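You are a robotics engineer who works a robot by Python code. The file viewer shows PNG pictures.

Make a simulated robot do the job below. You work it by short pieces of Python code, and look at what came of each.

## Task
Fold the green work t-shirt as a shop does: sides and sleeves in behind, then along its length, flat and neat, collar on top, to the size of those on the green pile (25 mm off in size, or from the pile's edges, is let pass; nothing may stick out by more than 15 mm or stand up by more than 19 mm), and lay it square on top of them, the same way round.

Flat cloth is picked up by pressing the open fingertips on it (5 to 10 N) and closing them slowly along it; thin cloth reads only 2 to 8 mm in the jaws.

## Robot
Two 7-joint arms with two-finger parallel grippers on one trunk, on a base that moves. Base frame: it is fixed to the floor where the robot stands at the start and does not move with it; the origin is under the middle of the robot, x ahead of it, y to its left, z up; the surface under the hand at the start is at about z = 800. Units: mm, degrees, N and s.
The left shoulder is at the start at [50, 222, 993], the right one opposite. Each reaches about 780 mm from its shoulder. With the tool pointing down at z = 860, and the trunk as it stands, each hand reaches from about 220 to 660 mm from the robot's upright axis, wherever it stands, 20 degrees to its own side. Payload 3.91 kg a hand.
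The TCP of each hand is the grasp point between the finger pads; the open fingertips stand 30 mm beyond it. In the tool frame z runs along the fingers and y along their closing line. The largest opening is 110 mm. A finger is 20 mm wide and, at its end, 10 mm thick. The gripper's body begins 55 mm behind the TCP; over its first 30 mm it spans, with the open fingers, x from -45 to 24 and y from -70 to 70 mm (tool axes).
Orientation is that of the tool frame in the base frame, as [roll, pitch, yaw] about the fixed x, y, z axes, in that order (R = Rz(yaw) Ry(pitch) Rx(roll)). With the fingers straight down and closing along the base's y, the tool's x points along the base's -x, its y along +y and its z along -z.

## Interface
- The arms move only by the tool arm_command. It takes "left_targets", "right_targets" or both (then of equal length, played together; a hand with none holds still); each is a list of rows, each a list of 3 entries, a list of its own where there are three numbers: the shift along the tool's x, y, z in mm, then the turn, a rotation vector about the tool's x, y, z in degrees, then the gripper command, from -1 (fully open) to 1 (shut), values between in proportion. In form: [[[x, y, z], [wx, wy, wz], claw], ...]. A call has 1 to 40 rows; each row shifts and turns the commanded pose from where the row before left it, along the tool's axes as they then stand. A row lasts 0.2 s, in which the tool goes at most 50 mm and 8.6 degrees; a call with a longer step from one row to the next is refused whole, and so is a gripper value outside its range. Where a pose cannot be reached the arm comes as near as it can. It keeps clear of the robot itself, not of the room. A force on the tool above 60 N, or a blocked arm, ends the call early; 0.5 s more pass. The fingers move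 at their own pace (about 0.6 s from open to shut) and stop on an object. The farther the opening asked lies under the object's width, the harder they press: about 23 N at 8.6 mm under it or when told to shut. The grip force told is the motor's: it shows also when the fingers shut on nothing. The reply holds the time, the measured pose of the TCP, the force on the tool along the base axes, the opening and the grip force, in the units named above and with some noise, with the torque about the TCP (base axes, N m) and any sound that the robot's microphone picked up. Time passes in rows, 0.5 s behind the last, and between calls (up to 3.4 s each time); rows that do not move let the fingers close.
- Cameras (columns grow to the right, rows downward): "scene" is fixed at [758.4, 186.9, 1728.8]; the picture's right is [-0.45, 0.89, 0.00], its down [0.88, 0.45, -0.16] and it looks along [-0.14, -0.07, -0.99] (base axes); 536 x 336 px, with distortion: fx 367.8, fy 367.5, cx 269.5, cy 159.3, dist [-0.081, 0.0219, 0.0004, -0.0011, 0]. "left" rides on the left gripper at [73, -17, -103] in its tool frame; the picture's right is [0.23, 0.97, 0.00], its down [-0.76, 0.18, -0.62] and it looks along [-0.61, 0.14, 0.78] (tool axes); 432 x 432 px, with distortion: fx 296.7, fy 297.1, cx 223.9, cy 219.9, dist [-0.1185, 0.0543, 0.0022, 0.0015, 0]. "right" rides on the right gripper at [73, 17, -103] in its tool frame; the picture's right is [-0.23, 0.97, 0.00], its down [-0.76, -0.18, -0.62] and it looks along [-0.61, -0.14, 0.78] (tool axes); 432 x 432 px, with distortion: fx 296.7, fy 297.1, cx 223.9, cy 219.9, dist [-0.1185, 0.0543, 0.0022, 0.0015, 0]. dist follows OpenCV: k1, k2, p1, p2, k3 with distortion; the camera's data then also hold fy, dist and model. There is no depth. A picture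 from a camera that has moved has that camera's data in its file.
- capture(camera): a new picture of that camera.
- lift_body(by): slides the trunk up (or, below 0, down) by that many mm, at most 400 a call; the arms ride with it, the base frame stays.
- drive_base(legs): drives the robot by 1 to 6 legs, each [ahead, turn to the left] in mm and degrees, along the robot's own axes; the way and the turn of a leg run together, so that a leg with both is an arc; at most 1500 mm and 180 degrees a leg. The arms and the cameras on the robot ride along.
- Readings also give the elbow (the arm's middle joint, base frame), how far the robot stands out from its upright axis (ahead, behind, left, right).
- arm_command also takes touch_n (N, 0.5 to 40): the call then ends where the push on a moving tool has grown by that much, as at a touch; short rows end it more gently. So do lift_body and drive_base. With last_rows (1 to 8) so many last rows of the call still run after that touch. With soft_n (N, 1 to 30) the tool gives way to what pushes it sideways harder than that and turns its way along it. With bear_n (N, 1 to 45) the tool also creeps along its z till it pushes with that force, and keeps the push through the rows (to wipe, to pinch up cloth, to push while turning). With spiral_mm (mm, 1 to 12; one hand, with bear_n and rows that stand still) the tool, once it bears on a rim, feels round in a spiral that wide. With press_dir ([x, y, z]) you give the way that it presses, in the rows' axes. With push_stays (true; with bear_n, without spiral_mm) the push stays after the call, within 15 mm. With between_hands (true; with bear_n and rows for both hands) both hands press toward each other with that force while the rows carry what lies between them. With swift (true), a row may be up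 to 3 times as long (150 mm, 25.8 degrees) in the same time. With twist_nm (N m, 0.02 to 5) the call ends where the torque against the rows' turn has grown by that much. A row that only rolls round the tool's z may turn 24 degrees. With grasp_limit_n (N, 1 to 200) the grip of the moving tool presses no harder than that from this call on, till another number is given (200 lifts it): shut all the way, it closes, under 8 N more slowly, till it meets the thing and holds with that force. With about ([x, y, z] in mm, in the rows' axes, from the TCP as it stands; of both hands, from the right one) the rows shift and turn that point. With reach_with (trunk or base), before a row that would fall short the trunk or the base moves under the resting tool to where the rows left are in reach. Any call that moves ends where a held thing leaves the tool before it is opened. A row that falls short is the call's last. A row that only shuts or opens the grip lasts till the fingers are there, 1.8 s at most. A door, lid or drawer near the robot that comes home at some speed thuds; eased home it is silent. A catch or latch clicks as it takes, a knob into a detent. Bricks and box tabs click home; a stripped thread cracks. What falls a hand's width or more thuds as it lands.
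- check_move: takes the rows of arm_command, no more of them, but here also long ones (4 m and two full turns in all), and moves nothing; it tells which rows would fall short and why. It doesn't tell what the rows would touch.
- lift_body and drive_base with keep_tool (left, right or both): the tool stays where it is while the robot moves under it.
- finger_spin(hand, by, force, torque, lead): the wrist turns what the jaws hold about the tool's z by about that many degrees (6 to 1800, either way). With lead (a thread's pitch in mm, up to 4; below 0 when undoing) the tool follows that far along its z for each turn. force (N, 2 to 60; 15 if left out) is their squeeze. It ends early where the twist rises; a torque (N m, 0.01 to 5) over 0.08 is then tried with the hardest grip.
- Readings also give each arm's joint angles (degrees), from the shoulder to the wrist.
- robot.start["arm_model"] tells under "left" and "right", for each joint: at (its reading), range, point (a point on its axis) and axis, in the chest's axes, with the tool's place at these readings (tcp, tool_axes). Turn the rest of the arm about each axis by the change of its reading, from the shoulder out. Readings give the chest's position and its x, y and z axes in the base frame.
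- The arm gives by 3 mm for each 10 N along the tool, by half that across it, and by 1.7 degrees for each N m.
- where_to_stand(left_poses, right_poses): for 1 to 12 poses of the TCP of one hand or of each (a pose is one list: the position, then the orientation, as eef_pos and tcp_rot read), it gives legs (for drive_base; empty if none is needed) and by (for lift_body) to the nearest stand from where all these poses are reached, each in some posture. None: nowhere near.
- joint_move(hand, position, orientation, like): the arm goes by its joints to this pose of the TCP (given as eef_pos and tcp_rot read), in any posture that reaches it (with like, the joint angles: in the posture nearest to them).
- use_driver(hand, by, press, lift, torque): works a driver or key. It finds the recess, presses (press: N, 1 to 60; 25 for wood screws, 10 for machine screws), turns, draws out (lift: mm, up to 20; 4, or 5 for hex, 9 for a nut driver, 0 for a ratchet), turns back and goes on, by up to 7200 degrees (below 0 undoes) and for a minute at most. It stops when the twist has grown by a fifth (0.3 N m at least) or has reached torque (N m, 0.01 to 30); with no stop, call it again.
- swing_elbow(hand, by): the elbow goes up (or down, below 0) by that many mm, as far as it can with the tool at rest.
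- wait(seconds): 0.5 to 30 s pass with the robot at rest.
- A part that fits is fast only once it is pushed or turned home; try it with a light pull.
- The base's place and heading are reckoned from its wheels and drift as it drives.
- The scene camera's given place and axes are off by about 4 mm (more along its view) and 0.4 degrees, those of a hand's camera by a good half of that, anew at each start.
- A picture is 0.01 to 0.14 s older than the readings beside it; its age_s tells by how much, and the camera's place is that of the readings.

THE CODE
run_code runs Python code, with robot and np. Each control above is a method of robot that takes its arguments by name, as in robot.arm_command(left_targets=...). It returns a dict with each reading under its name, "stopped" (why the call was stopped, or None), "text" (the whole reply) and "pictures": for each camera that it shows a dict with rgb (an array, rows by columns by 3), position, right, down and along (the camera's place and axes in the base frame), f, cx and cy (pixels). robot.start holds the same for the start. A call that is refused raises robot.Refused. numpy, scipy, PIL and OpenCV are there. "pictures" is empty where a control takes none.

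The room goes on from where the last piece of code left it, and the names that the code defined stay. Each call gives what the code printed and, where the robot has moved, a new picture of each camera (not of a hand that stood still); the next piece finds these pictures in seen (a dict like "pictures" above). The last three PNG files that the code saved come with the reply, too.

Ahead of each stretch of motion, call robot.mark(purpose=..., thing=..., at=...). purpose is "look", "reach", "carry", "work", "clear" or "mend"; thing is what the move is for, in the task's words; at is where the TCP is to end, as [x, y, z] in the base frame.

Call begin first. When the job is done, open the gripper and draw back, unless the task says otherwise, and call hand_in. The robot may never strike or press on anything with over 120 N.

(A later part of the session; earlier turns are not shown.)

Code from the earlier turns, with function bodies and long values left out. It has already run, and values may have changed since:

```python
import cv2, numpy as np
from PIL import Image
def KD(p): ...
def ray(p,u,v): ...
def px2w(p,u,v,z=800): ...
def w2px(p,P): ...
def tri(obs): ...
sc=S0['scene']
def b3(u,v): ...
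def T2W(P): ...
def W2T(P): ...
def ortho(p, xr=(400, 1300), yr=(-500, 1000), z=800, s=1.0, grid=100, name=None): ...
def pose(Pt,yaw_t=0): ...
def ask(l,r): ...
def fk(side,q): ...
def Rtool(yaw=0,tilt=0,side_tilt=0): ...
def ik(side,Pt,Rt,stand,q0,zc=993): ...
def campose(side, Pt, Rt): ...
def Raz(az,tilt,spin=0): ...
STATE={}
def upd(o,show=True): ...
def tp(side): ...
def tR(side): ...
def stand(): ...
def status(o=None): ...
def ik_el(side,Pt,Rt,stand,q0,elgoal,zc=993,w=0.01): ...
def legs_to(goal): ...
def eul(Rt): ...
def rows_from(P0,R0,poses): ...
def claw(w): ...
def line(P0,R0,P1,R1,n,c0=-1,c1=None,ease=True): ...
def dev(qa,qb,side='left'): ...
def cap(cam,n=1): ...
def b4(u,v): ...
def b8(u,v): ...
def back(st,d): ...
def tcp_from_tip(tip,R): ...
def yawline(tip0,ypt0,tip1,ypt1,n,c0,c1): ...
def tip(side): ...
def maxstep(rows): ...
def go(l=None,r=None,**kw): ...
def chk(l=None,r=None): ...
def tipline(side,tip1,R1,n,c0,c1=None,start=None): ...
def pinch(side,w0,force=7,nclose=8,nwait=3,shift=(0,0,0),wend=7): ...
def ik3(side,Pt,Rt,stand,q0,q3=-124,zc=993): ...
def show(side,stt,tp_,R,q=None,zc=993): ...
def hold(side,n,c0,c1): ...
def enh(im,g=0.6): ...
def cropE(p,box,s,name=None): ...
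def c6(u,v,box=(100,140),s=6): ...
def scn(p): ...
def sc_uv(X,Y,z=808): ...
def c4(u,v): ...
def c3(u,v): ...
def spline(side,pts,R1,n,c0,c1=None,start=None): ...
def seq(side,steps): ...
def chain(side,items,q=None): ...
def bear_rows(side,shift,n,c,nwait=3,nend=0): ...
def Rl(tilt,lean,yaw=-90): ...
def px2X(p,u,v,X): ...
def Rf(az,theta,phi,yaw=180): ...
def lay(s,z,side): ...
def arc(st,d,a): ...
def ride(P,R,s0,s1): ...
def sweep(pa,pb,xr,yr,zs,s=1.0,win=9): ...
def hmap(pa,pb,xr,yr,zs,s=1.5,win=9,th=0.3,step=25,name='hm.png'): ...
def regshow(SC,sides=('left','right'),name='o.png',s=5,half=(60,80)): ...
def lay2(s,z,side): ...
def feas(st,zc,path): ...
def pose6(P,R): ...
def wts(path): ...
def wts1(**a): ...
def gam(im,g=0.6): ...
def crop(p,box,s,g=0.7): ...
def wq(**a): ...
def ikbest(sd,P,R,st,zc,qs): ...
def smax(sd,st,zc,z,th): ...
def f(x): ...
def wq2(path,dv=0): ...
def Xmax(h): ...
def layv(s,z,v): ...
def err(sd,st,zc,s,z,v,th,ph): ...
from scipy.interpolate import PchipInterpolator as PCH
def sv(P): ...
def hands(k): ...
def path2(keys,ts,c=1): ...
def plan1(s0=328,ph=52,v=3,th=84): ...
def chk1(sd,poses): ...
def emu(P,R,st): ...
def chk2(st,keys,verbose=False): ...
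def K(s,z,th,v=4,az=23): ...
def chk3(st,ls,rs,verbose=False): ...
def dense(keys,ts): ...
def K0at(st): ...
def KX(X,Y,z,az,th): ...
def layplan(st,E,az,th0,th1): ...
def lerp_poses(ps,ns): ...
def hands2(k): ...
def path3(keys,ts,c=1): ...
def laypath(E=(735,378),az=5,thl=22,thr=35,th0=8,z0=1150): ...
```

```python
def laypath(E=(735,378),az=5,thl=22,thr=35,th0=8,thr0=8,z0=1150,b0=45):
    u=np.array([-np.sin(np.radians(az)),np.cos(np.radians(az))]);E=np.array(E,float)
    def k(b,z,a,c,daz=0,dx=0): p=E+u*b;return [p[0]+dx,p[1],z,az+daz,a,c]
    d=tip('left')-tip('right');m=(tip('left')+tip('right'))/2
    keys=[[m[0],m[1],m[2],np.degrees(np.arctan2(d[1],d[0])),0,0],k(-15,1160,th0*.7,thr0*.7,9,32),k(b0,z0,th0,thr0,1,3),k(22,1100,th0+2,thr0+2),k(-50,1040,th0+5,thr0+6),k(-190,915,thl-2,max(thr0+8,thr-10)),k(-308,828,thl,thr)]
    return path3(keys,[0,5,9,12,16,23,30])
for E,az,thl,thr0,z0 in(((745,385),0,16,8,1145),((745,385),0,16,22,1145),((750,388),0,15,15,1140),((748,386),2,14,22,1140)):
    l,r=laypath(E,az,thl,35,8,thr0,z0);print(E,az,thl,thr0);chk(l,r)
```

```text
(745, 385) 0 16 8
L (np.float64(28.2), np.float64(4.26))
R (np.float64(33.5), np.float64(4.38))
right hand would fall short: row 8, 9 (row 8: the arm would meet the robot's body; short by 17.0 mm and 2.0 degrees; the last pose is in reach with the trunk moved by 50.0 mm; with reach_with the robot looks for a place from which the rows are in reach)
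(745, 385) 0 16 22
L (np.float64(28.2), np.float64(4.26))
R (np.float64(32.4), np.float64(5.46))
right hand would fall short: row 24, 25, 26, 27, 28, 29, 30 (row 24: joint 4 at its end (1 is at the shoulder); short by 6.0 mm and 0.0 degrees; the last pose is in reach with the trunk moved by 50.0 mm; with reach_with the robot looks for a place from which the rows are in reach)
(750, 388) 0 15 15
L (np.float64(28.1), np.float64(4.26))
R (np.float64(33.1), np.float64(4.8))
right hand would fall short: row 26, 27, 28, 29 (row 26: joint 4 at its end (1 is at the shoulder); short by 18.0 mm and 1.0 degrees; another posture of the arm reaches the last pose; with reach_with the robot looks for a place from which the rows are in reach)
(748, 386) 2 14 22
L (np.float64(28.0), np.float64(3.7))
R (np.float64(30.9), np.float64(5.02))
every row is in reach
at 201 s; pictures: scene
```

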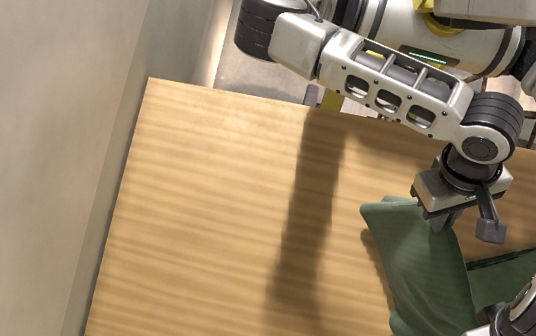

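```python
l,r=laypath((748,386),2,14,30,8,20,1142)
if chk(l,r):
    robot.mark(purpose='work',thing='green t-shirt, lay the length fold flat beside the pile',at=T2W([645,62,850]).round().tolist())
    o=go(l,r);print(tip('left').round(1),tip('right').round(1))
    SC=cap('scene',6);L5=cap('left',4);R5=cap('right',4)
    im=ortho(scn(SC),(520,1000),(-50,600),z=812,s=2,grid=50,name='o.png')
    Image.fromarray(np.hstack([enh(L5['rgb']),enh(R5['rgb'])])).resize((1728,864),Image.LANCZOS).save('h.png')
```

```text
L (np.float64(28.0), np.float64(3.7))
R (np.float64(31.1), np.float64(4.79))
every row is in reach
stopped: None t 208.4
  left [845.3  75.  853.5] F [1.4 1.3 0.9] w 7.4 gf 14.1 elb [ 628.  287. 1068.] q [  90.  -22. -108.   44.   70.  -81. -108.]
  right [641.4  60.4 850.9] F [-2.5  1.3  1.5] w 7.4 gf 20.9 elb [ 440. -288. 1037.] q [  75.   68.  -95.  142. -134.   48.   89.]
  stand [301.9 211.7  -4.2] chest [230.0, 290.4, 1073.2]
[860.   81.7 828.3] [656.   73.9 828.3]
at 209 s; pictures: scene, right, left, o.png, h.png
```

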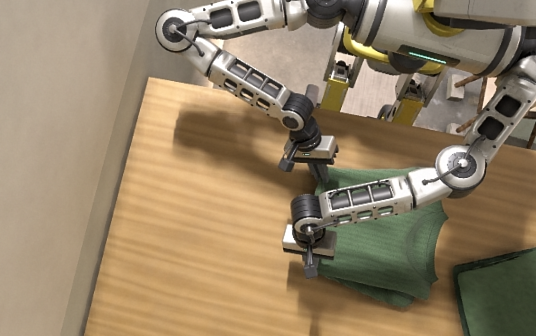

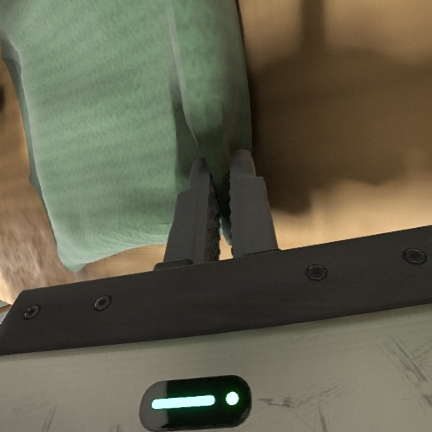

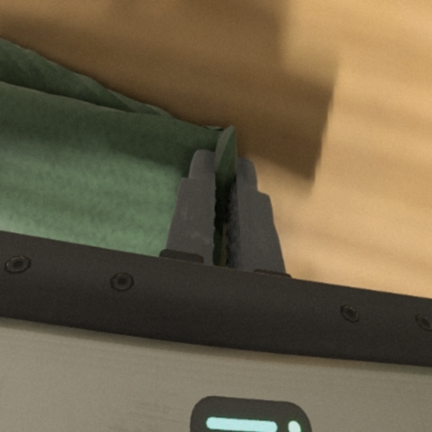

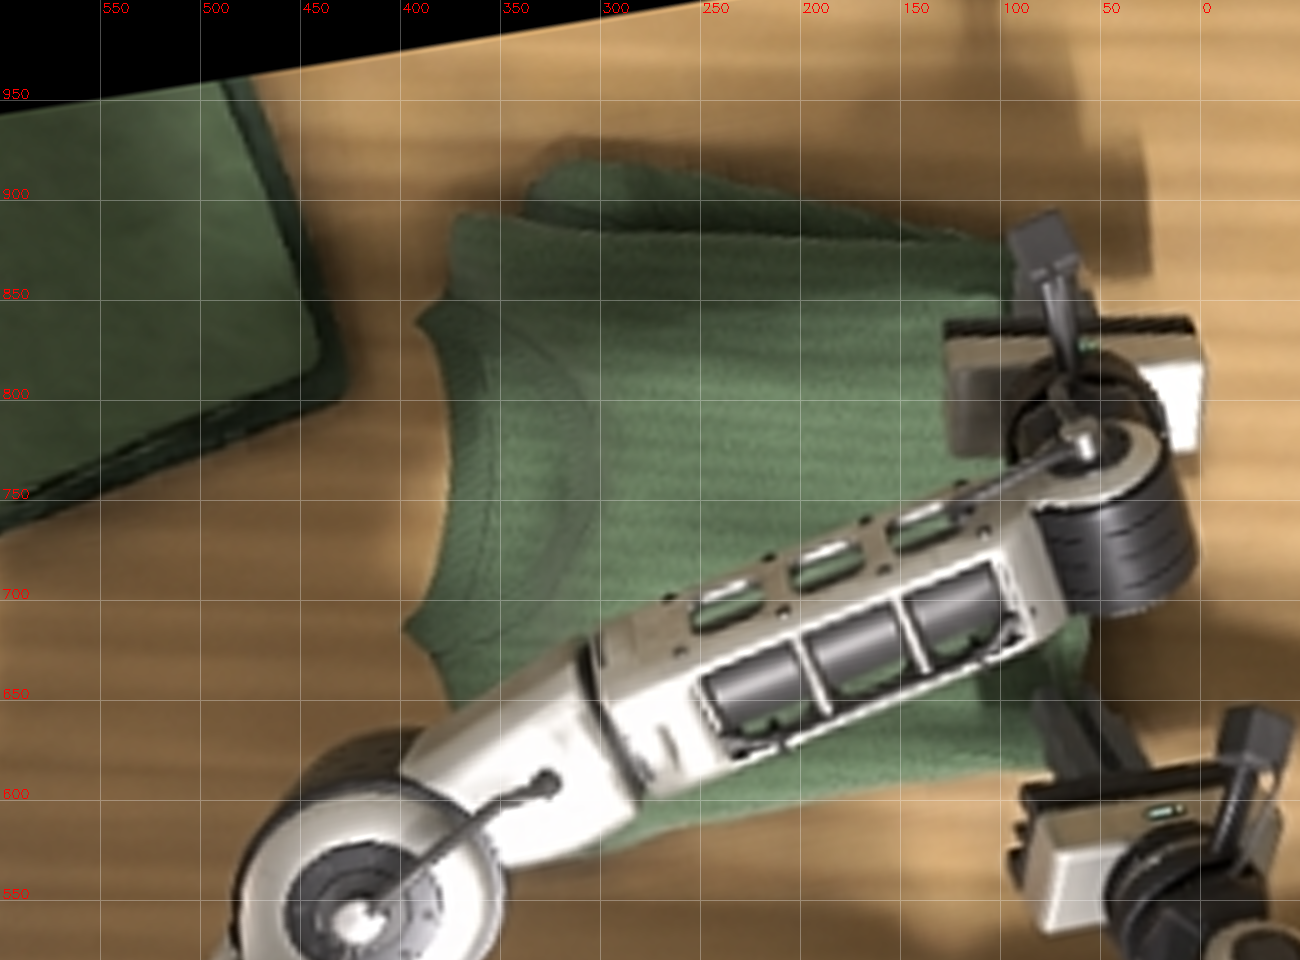

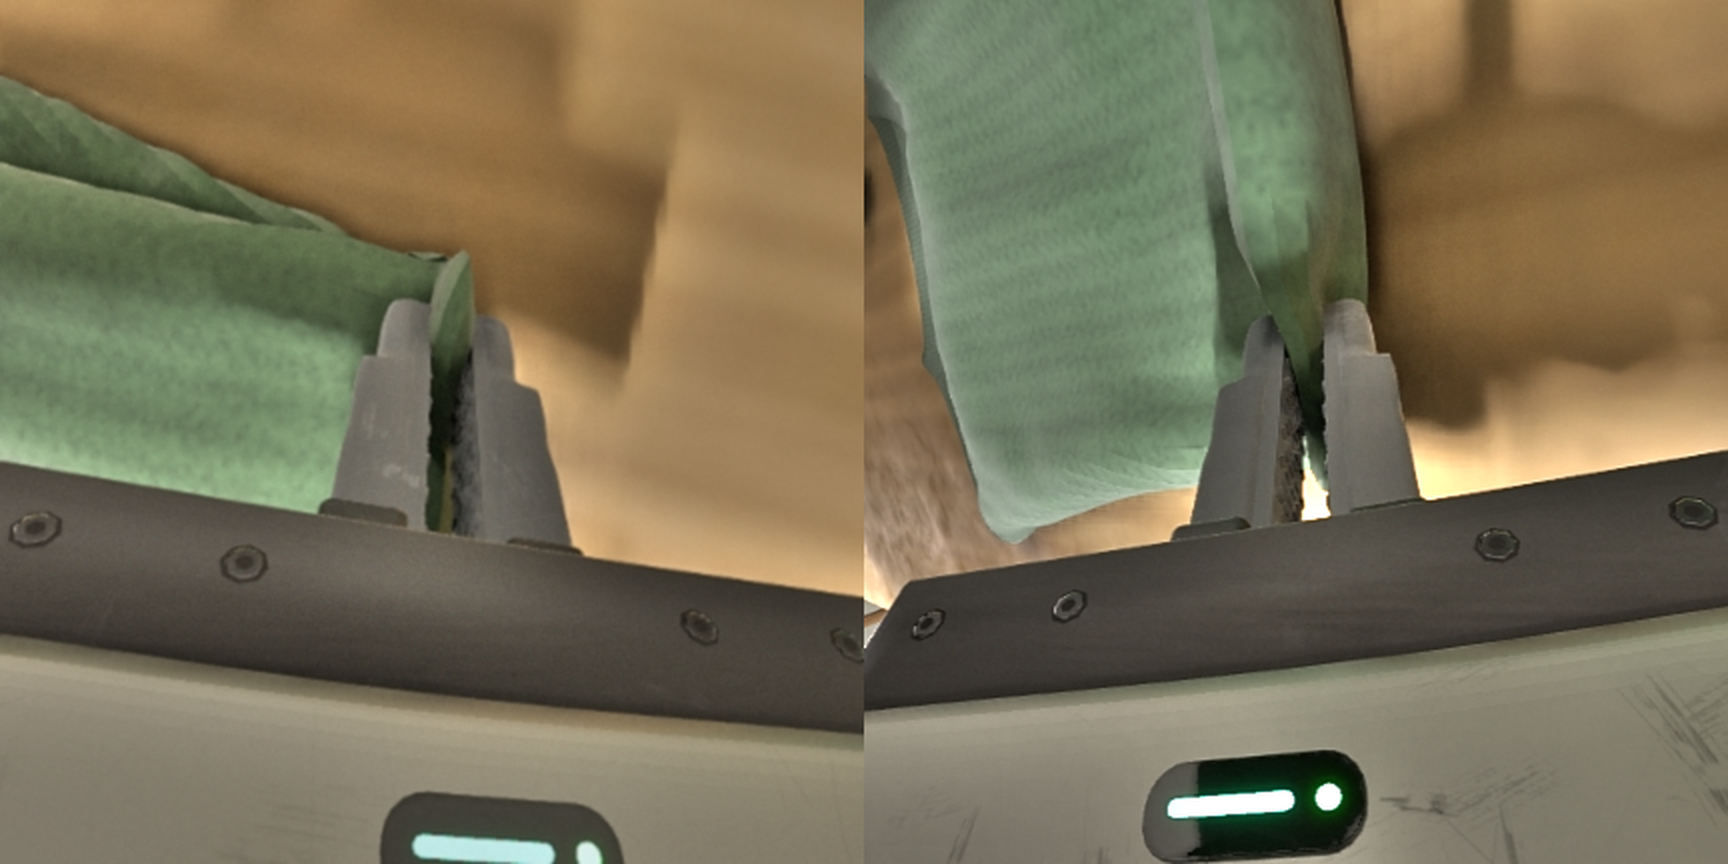

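```python
status()
SC=cap('scene',10);L5=cap('left',8);R5=cap('right',8)
cropE(SC,(290,140,480,325),7,'s.png')
a=ortho(R5,(540,960),(30,450),z=812,s=2,grid=50);b=ortho(L5,(540,960),(30,450),z=812,s=2,grid=50)
Image.fromarray(np.hstack([gam(a,.7),gam(b,.7)])).save('h.png')
Image.fromarray(crop(R5,(0,0,200,290),4,0.8)).save('o.png')
print(W2T(R5['position']),W2T(L5['position']))
```

```text
left [845.3  75.  853.5] F [1.4 1.3 0.9] w 7.4 gf 14.1 elb [ 628.  287. 1068.] q [  90.  -22. -108.   44.   70.  -81. -108.]
  right [641.4  60.4 850.9] F [-2.5  1.3  1.5] w 7.4 gf 20.9 elb [ 440. -288. 1037.] q [  75.   68.  -95.  142. -134.   48.   89.]
  stand [301.9 211.7  -4.2] chest [230.0, 290.4, 1073.2]
[655.25678684 -15.63148433 951.5       ] [857.47994658  61.40904827 980.9       ]
at 213 s; pictures: s.png, h.png, o.png
```

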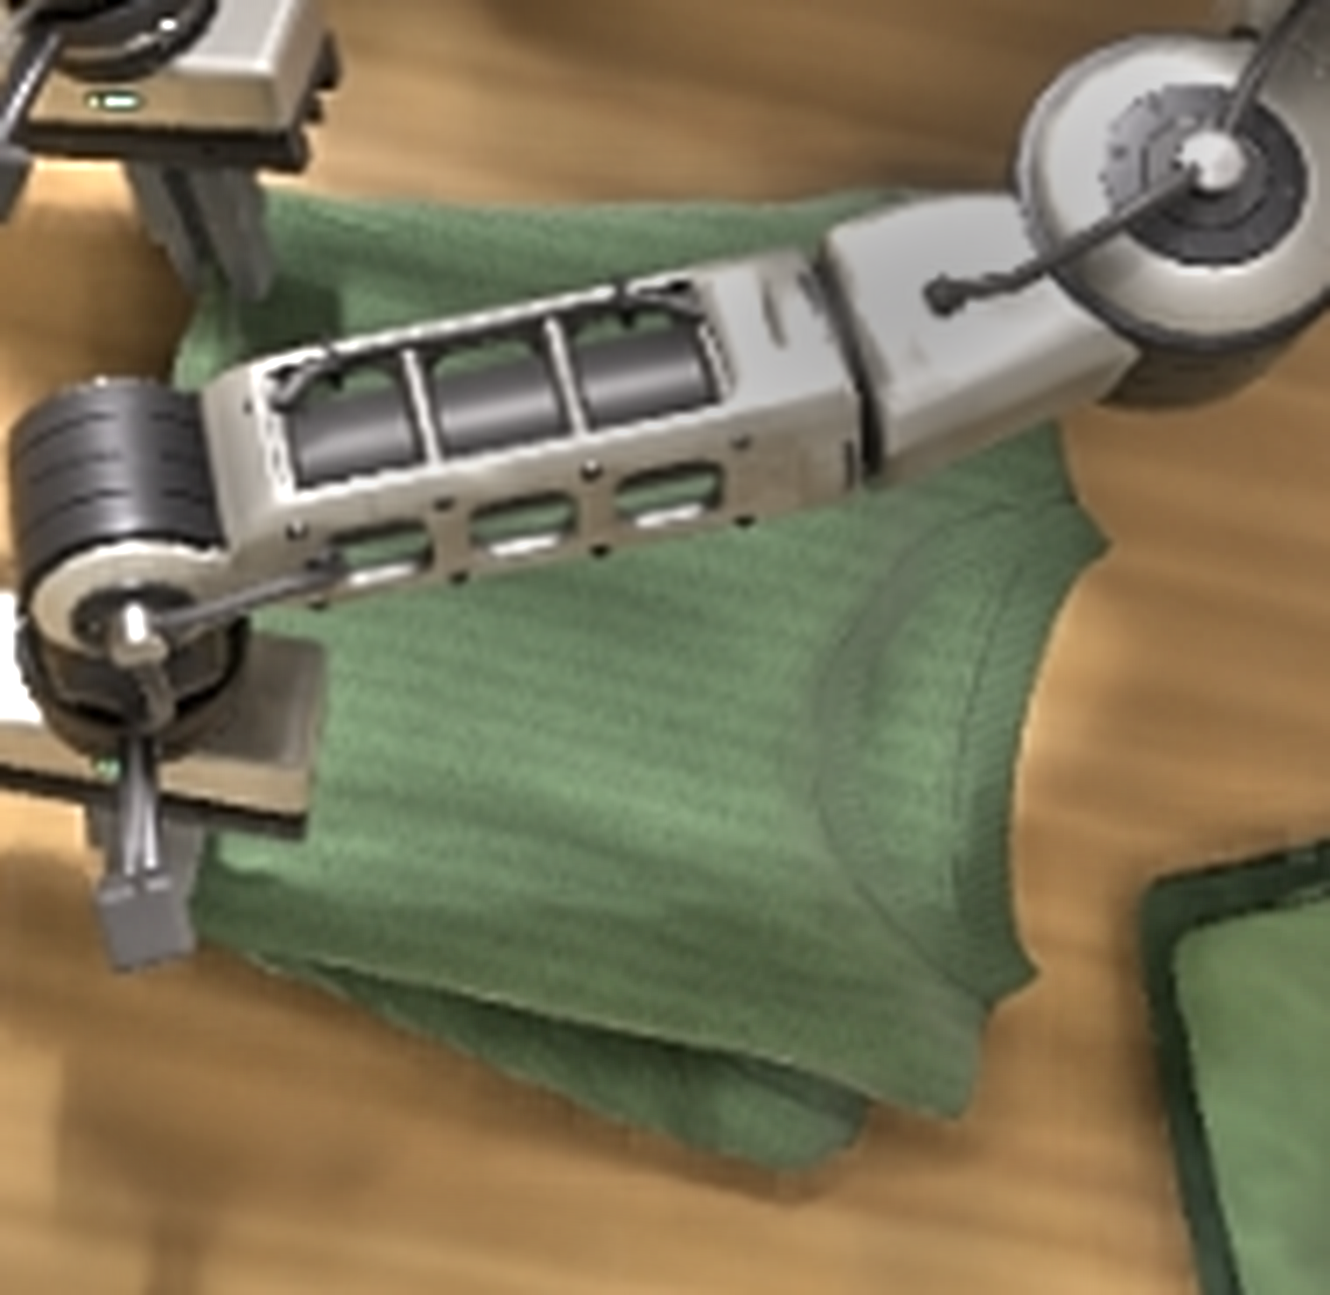

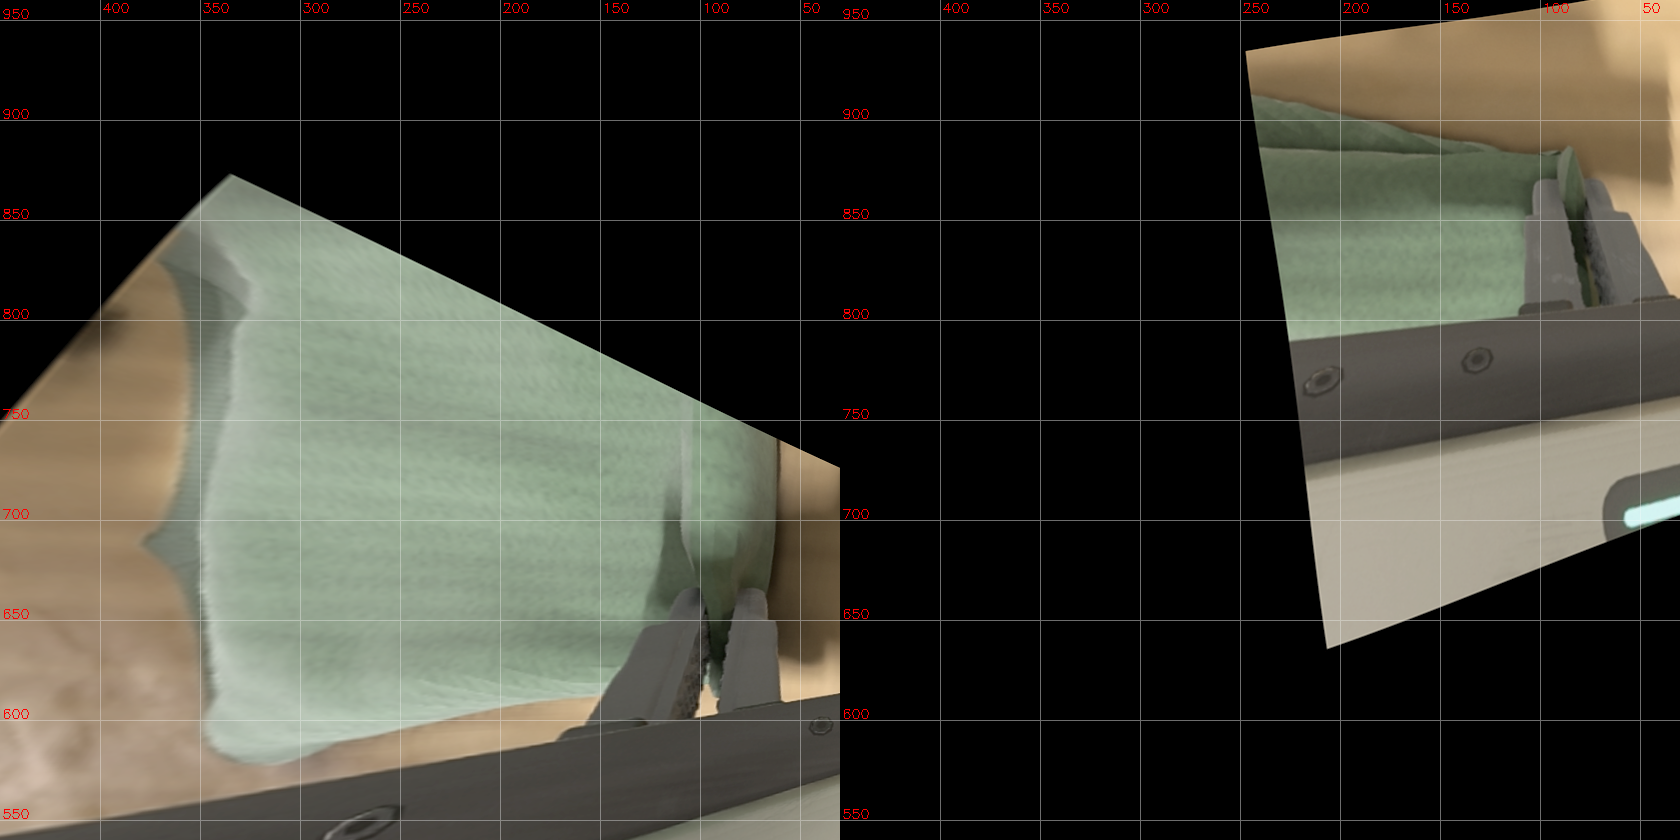

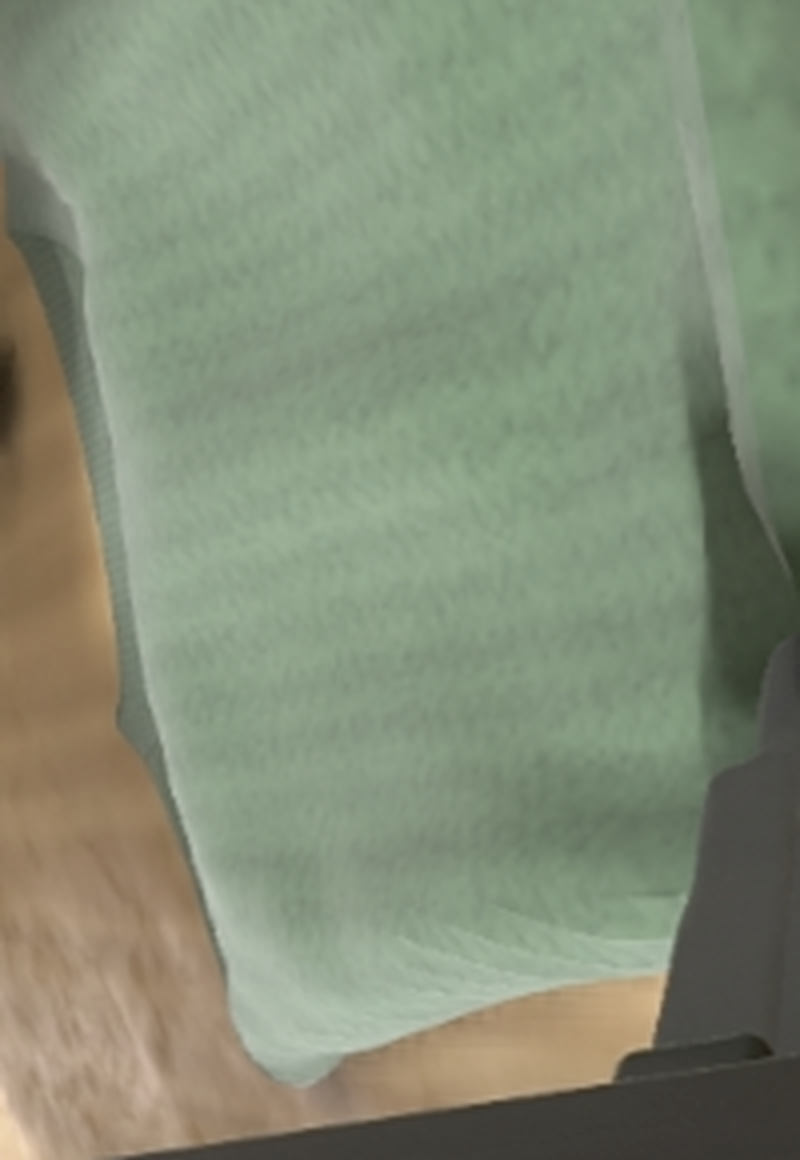

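```python
im=ortho(sc,(400,1350),(-400,520),z=803,s=1.3,grid=50,name='o.png')
def tt(st,keys,ts,first):
    f=PCH(ts,np.array(keys,float));ls=[];rs=[]
    for t in range(0,ts[-1]+1):
        Y,z,thl,thr=f(t);ls.append((np.array([872,Y,z]),Rf(0,thl,30)));rs.append((np.array([600,Y-5,z]),Rf(0,thr,30)))
    return chk3(st,[first[0]]+ls,[first[1]]+rs)
for st in((302,212,-4),(300,150,4),(300,120,6),(300,100,10)):
    first=(ride([860,120,900],Rf(2,10,30),stand(),st),ride([650,90,900],Rf(2,15,30),stand(),st))
    print(st,tt(st,[(360,900,0,0),(360,812,0,0),(300,960,0,0),(180,1060,0,0),(55,1090,-10,-10),(-50,1070,-20,-10)],[0,1,3,5,7,9],first))
for st in((295,150,-28),(295,120,-28),(295,100,-28)):
    first=(ride([860,120,900],Rf(2,10,30),stand(),st),ride([650,90,900],Rf(2,15,30),stand(),st))
    print(st,tt(st,[(180,1060,0,0),(55,1090,-10,-10),(-50,1070,-20,-10),(-170,960,-20,0),(-255,830,-20,0),(-255,812,0,0)],[0,2,4,6,8,9],first))
```

```text
(302, 212, -4) {'l': ('10, 11', 'the arm would meet the other arm', '19.0'), 'r': ('1, 2, 7, 8, 9, 10', 'joint 4 at its end (1 is at the sh', '57.0')}
(300, 150, 4) {'l': ('10, 11', 'the arm would meet the other arm', '20.0'), 'r': ('1, 2, 3, 7, 8, 9, 10', 'joint 4 at its end (1 is at the sh', '57.0')}
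(300, 120, 6) {'l': ('10, 11', 'the arm would meet the other arm', '7.0'), 'r': ('1, 2, 3, 4, 8, 9, 10', 'joint 4 at its end (1 is at the sh', '57.0')}
(300, 100, 10) {'l': ('10, 11', 'the arm would meet the other arm', '14.0'), 'r': ('1, 2, 3, 4, 8, 9, 10', 'joint 4 at its end (1 is at the sh', '57.0')}
(295, 150, -28) {'l': ('10, 11', 'joint 2 at its end (1 is at the sh', '47.0'), 'r': ('1, 2, 3, 4, 5, 6, 7', 'joint 4 at its end (1 is at the sh', '57.0')}
(295, 120, -28) {'l': ('11', 'joint 2 at its end (1 is at the sh', '18.0'), 'r': ('1, 2, 3, 4, 5, 6, 7', 'joint 4 at its end (1 is at the sh', '57.0')}
(295, 100, -28) {'l': ('11', 'joint 2 at its end (1 is at the sh', '12.0'), 'r': ('1, 2, 3, 4, 5, 6, 7, 8, 9', 'joint 4 at its end (1 is at the sh', '57.0')}
at 217 s; pictures: scene, o.png
```

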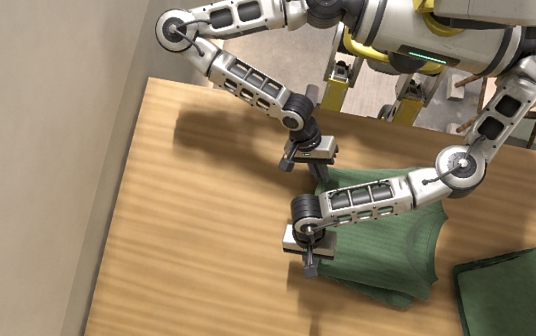

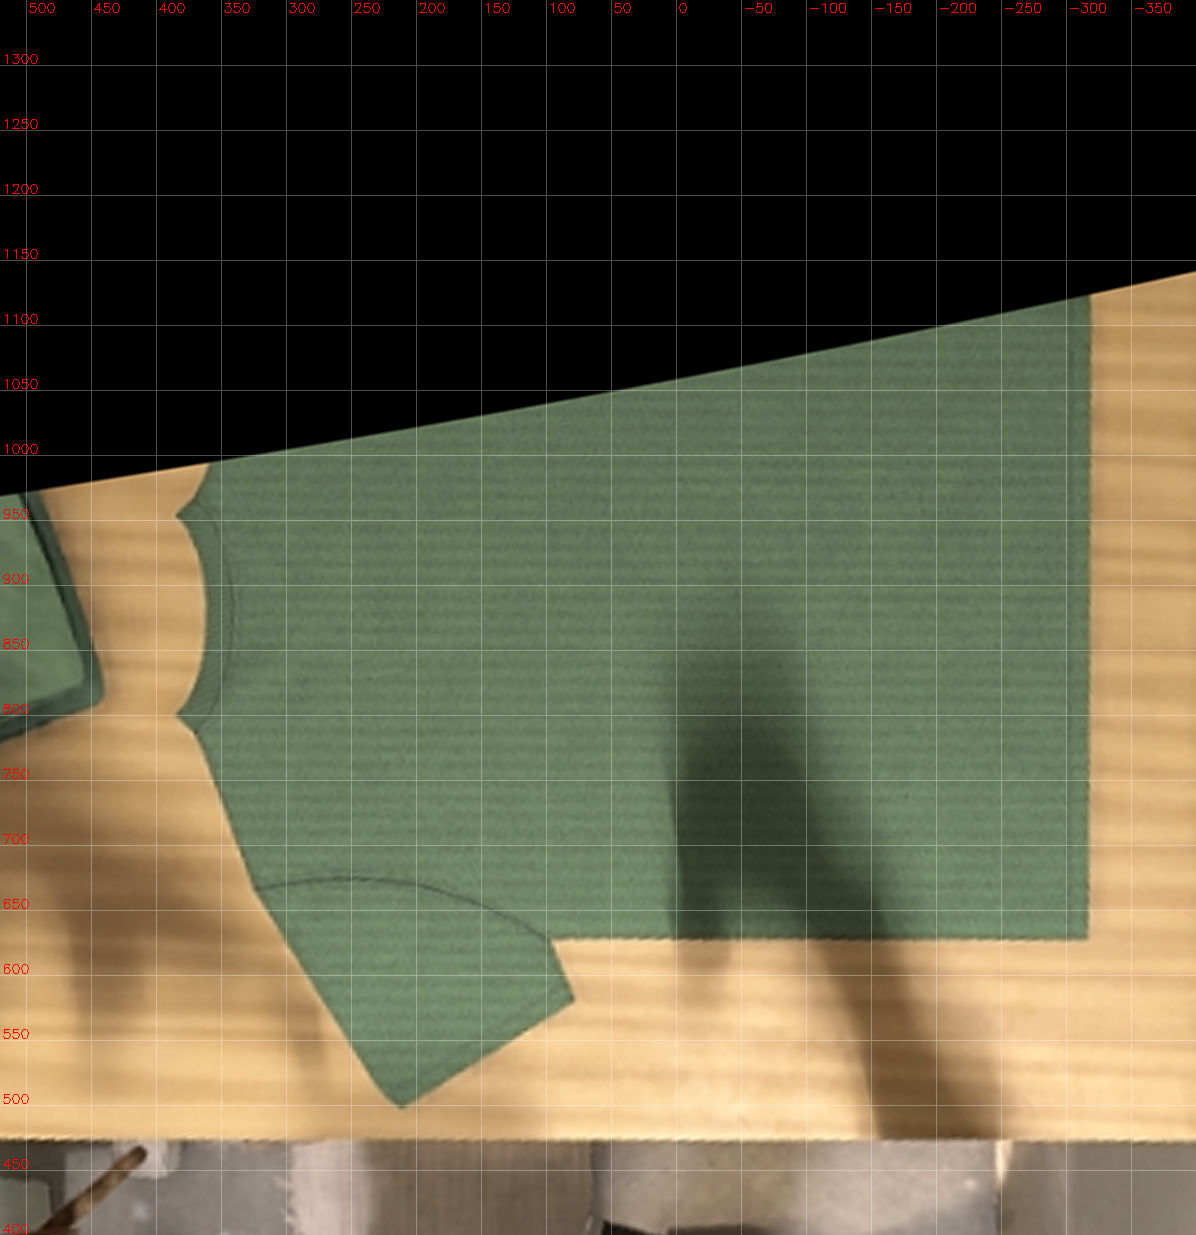

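```python
t0=tip('left');R0_=tR('left');Rq=Rf(2,0,12)
l=seq('left',[(t0+[0,0,6],R0_,2,44),(t0+[-8,4,55],R0_,2,60)])
l+=spline('left',[[790,190,915],[665,275,880],[640,283,832]],Rq,11,claw(60),claw(70),start=(t0+[-8,4,55],R0_))
if chk(l):
    robot.mark(purpose='mend',thing='green t-shirt, shift it toward the robot to reopen it',at=T2W([634,283,850]).round().tolist())
    go(l[:10]);L6=cap('left',4);go(l[10:])
    SC=cap('scene',4)
    Image.fromarray(enh(L6['rgb'])).resize((1000,1000),Image.LANCZOS).save('h.png')
    im=ortho(scn(SC),(520,1000),(-50,600),z=812,s=2,grid=50,name='o.png')
```

```text
L (np.float64(39.7), np.float64(2.47))
every row is in reach
stopped: None t 223.2
  left [729.9 228.4 944.7] F [ 2.6  0.9 -0.4] w 65.5 gf 0.1 elb [ 650.  495. 1145.] q [105.  20. -96. 108.  83. -92. -88.]
  right [641.7  60.6 850.9] F [-2.8  0.9  0.6] w 7.4 gf 20.7 elb [ 440. -288. 1037.] q [  75.   68.  -95.  142. -134.   48.   89.]
  stand [301.9 211.7  -4.2] chest [230.0, 290.4, 1072.8]
stopped: None t 224.8
  left [633.6 282.2 861.1] F [ 1.2  0.2 -0.3] w 68.6 gf 0.1 elb [ 635.  562. 1090.] q [  95.   34. -101.  132.   76.  -85.  -74.]
  right [641.7  60.6 851. ] F [-2.3  1.9  0.8] w 7.4 gf 21.1 elb [ 440. -288. 1037.] q [  75.   68.  -95.  142. -134.   48.   89.]
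  stand [301.9 211.7  -4.2] chest [230.0, 290.4, 1072.9]
at 225 s; pictures: scene, left, h.png, o.png
```

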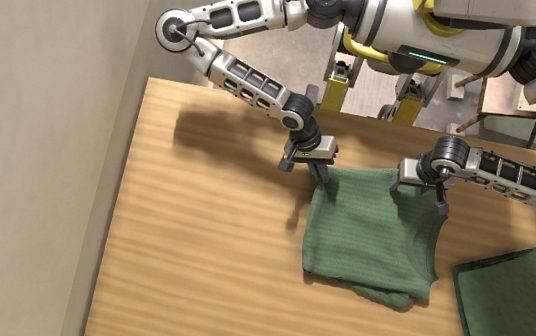

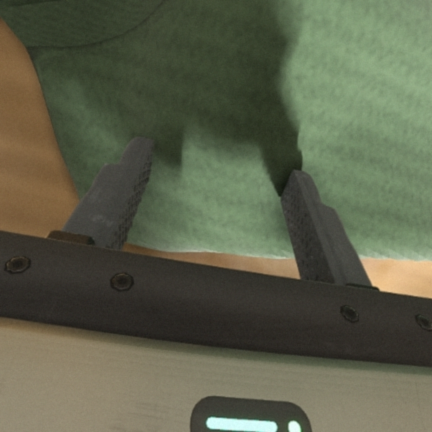

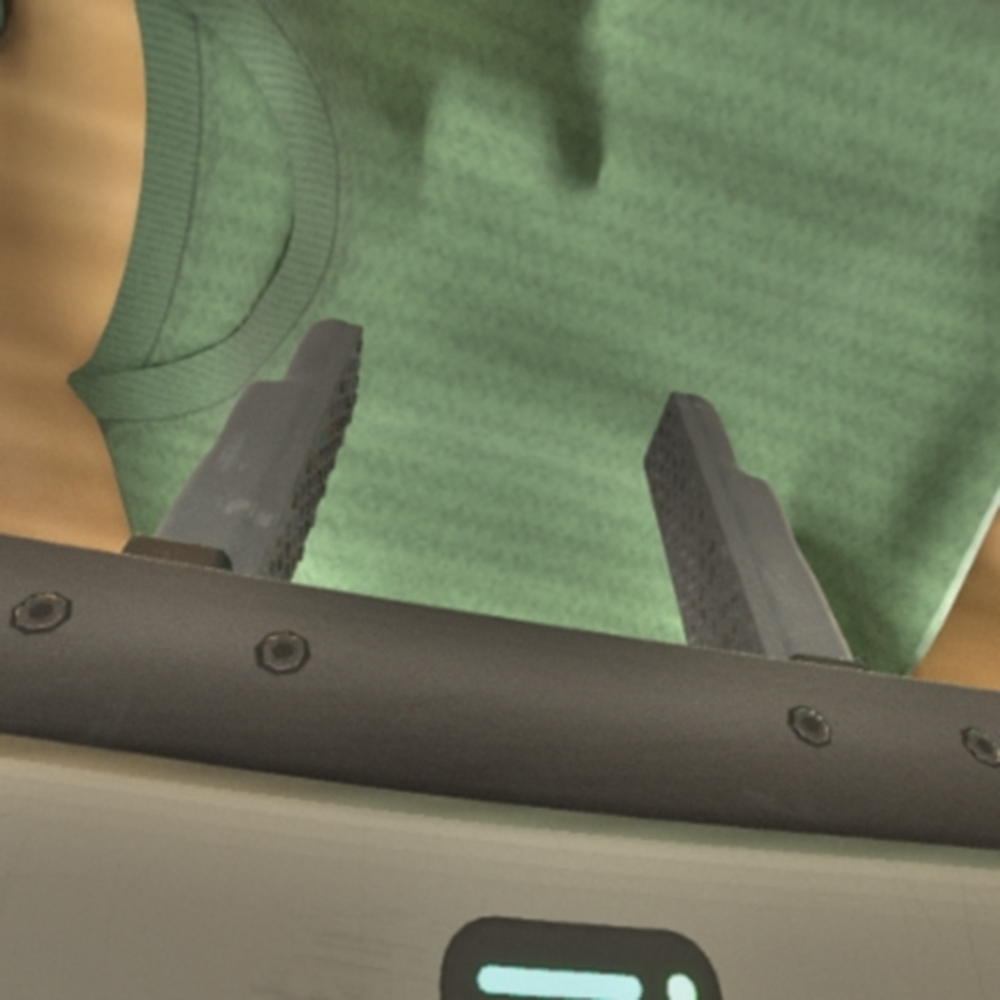

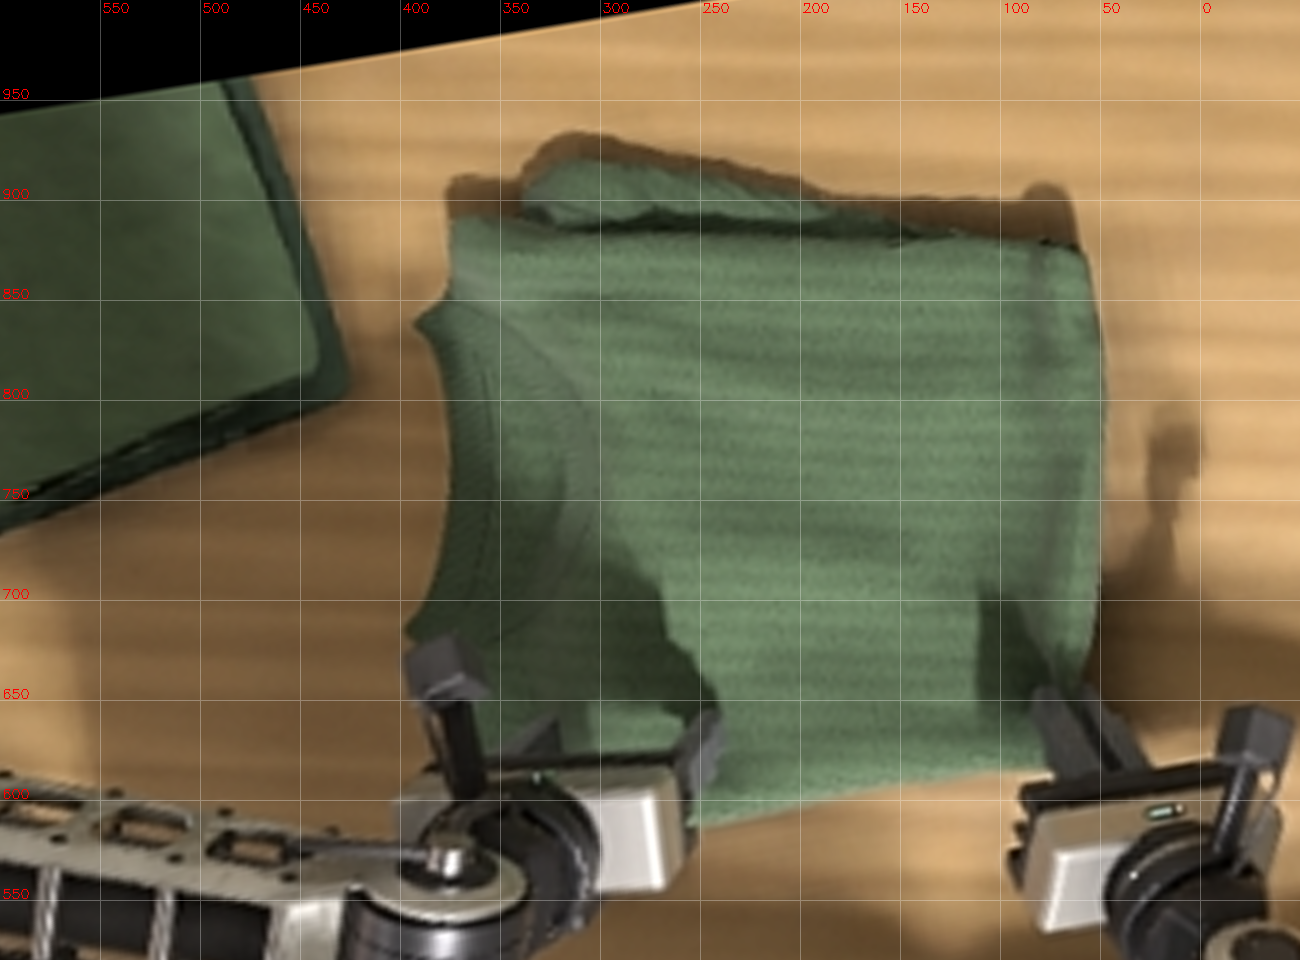

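```python
status()
robot.mark(purpose='mend',thing='green t-shirt, shift it toward the robot to reopen it',at=T2W([519,288,842]).round().tolist())
d=(tR('left').T@np.array([0,0,-1.])).round(4).tolist()
o=upd(robot.arm_command(left_targets=[[[0,0,0],[0,0,0],claw(69)]]*9,bear_n=8,press_dir=d,push_stays=True));print(tip('left').round(1),o.get('left_mean force'))
if o['stopped'] is None and STATE['left_wrist_force'][2]>5:
    o=upd(robot.drive_base(legs=[[-115,2]]));print(tip('left').round(1),tip('right').round(1))
SC=cap('scene',6);im=ortho(scn(SC),(420,950),(-50,600),z=812,s=2,grid=50,name='o.png')
```

```text
left [633.6 282.2 861.1] F [ 1.2  0.2 -0.3] w 68.6 gf 0.1 elb [ 635.  562. 1090.] q [  95.   34. -101.  132.   76.  -85.  -74.]
  right [641.7  60.6 851. ] F [-2.3  1.9  0.8] w 7.4 gf 21.1 elb [ 440. -288. 1037.] q [  75.   68.  -95.  142. -134.   48.   89.]
  stand [301.9 211.7  -4.2] chest [230.0, 290.4, 1072.9]
stopped: None t 227.1
  left [633.5 282.  840.4] F [1.6 0.8 4.3] w 68.6 gf 0.2 elb [ 637.  561. 1078.] q [  92.   33. -103.  132.   72.  -83.  -73.]
  right [641.5  60.7 851. ] F [-2.3  2.1  0.7] w 7.4 gf 21.0 elb [ 440. -288. 1037.] q [  75.   68.  -95.  142. -134.   48.   89.]
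  stand [301.9 211.7  -4.2] chest [229.8, 290.3, 1072.9]
[639.9 282.3 811.1] [1.65, 0.52, 1.27]
at 227 s; pictures: scene, left, o.png
```

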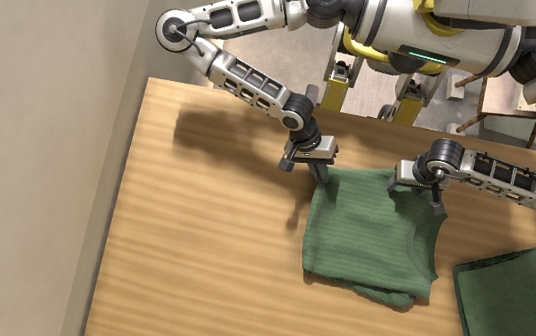

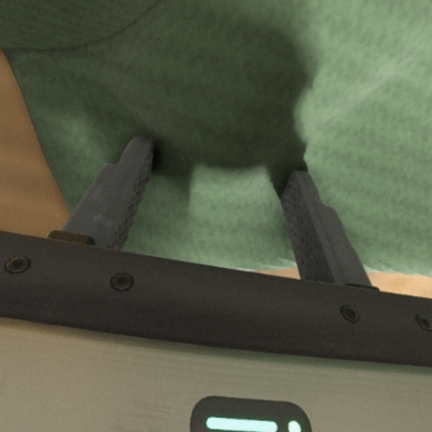

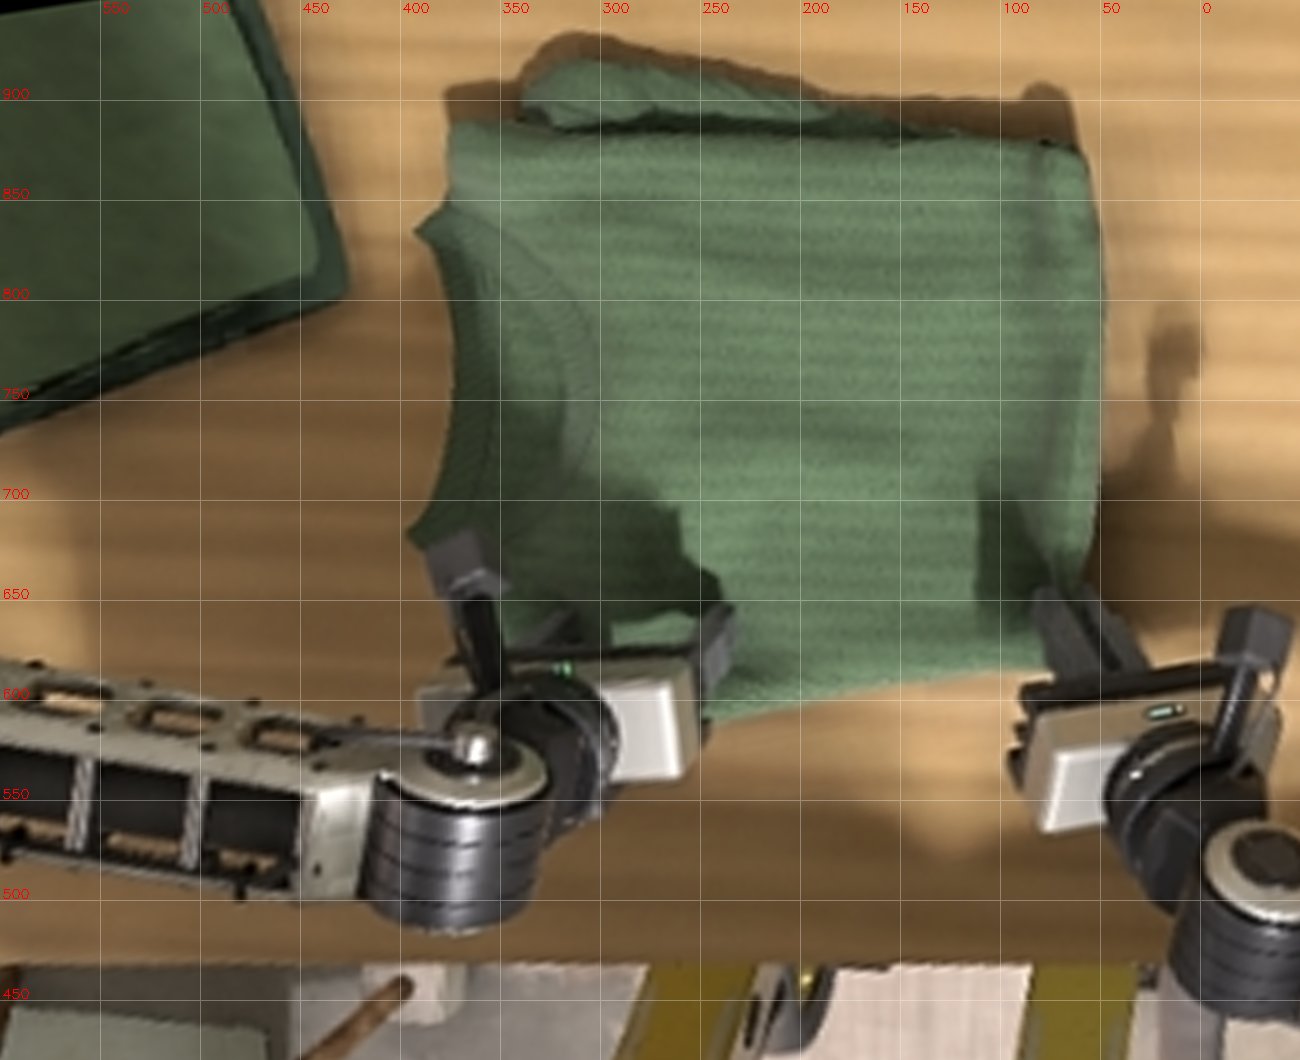

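```python
o=upd(robot.arm_command(left_targets=[[[0,0,0],[0,0,0],claw(69)]]*5,bear_n=8.5,press_dir=d,push_stays=True));print(tip('left').round(1),o.get('left_mean force'))
if o['stopped'] is None and STATE['left_wrist_force'][2]>6:
    o=upd(robot.drive_base(legs=[[-115,2]]));print(tip('left').round(1),tip('right').round(1))
SC=cap('scene',6);im=ortho(scn(SC),(420,950),(-50,600),z=812,s=2,grid=50,name='o.png')
```

```text
stopped: None t 229.3
  left [633.5 281.9 839.1] F [1.8 2.  9.8] w 68.2 gf 0.1 elb [ 637.  562. 1077.] q [  92.   33. -103.  132.   71.  -83.  -73.]
  right [641.4  60.8 851.1] F [-2.3  2.2  0.9] w 7.4 gf 21.2 elb [ 440. -288. 1037.] q [  75.   68.  -95.  142. -134.   48.   89.]
  stand [301.9 211.7  -4.2] chest [229.6, 290.3, 1072.9]
[639.9 282.  809.8] [1.49, 1.73, 8.26]
stopped: None t 230.8
  left [514.5 300.3 839.1] F [-1.3 -0.7  7.1] w 68.6 gf 0.1 elb [ 509.  580. 1077.] q [  92.   33. -103.  132.   71.  -83.  -73.]
  right [531.3  80.  851.1] F [-2.5  2.8  0.1] w 7.4 gf 20.9 elb [ 343. -276. 1037.] q [  75.   68.  -95.  142. -134.   48.   89.]
  stand [187.5 219.6  -2. ] chest [116.9, 264.7, 1072.9]
[520.9 300.6 809.8] [545.3  94.  828.5]
at 231 s; pictures: scene, right, left, o.png
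```

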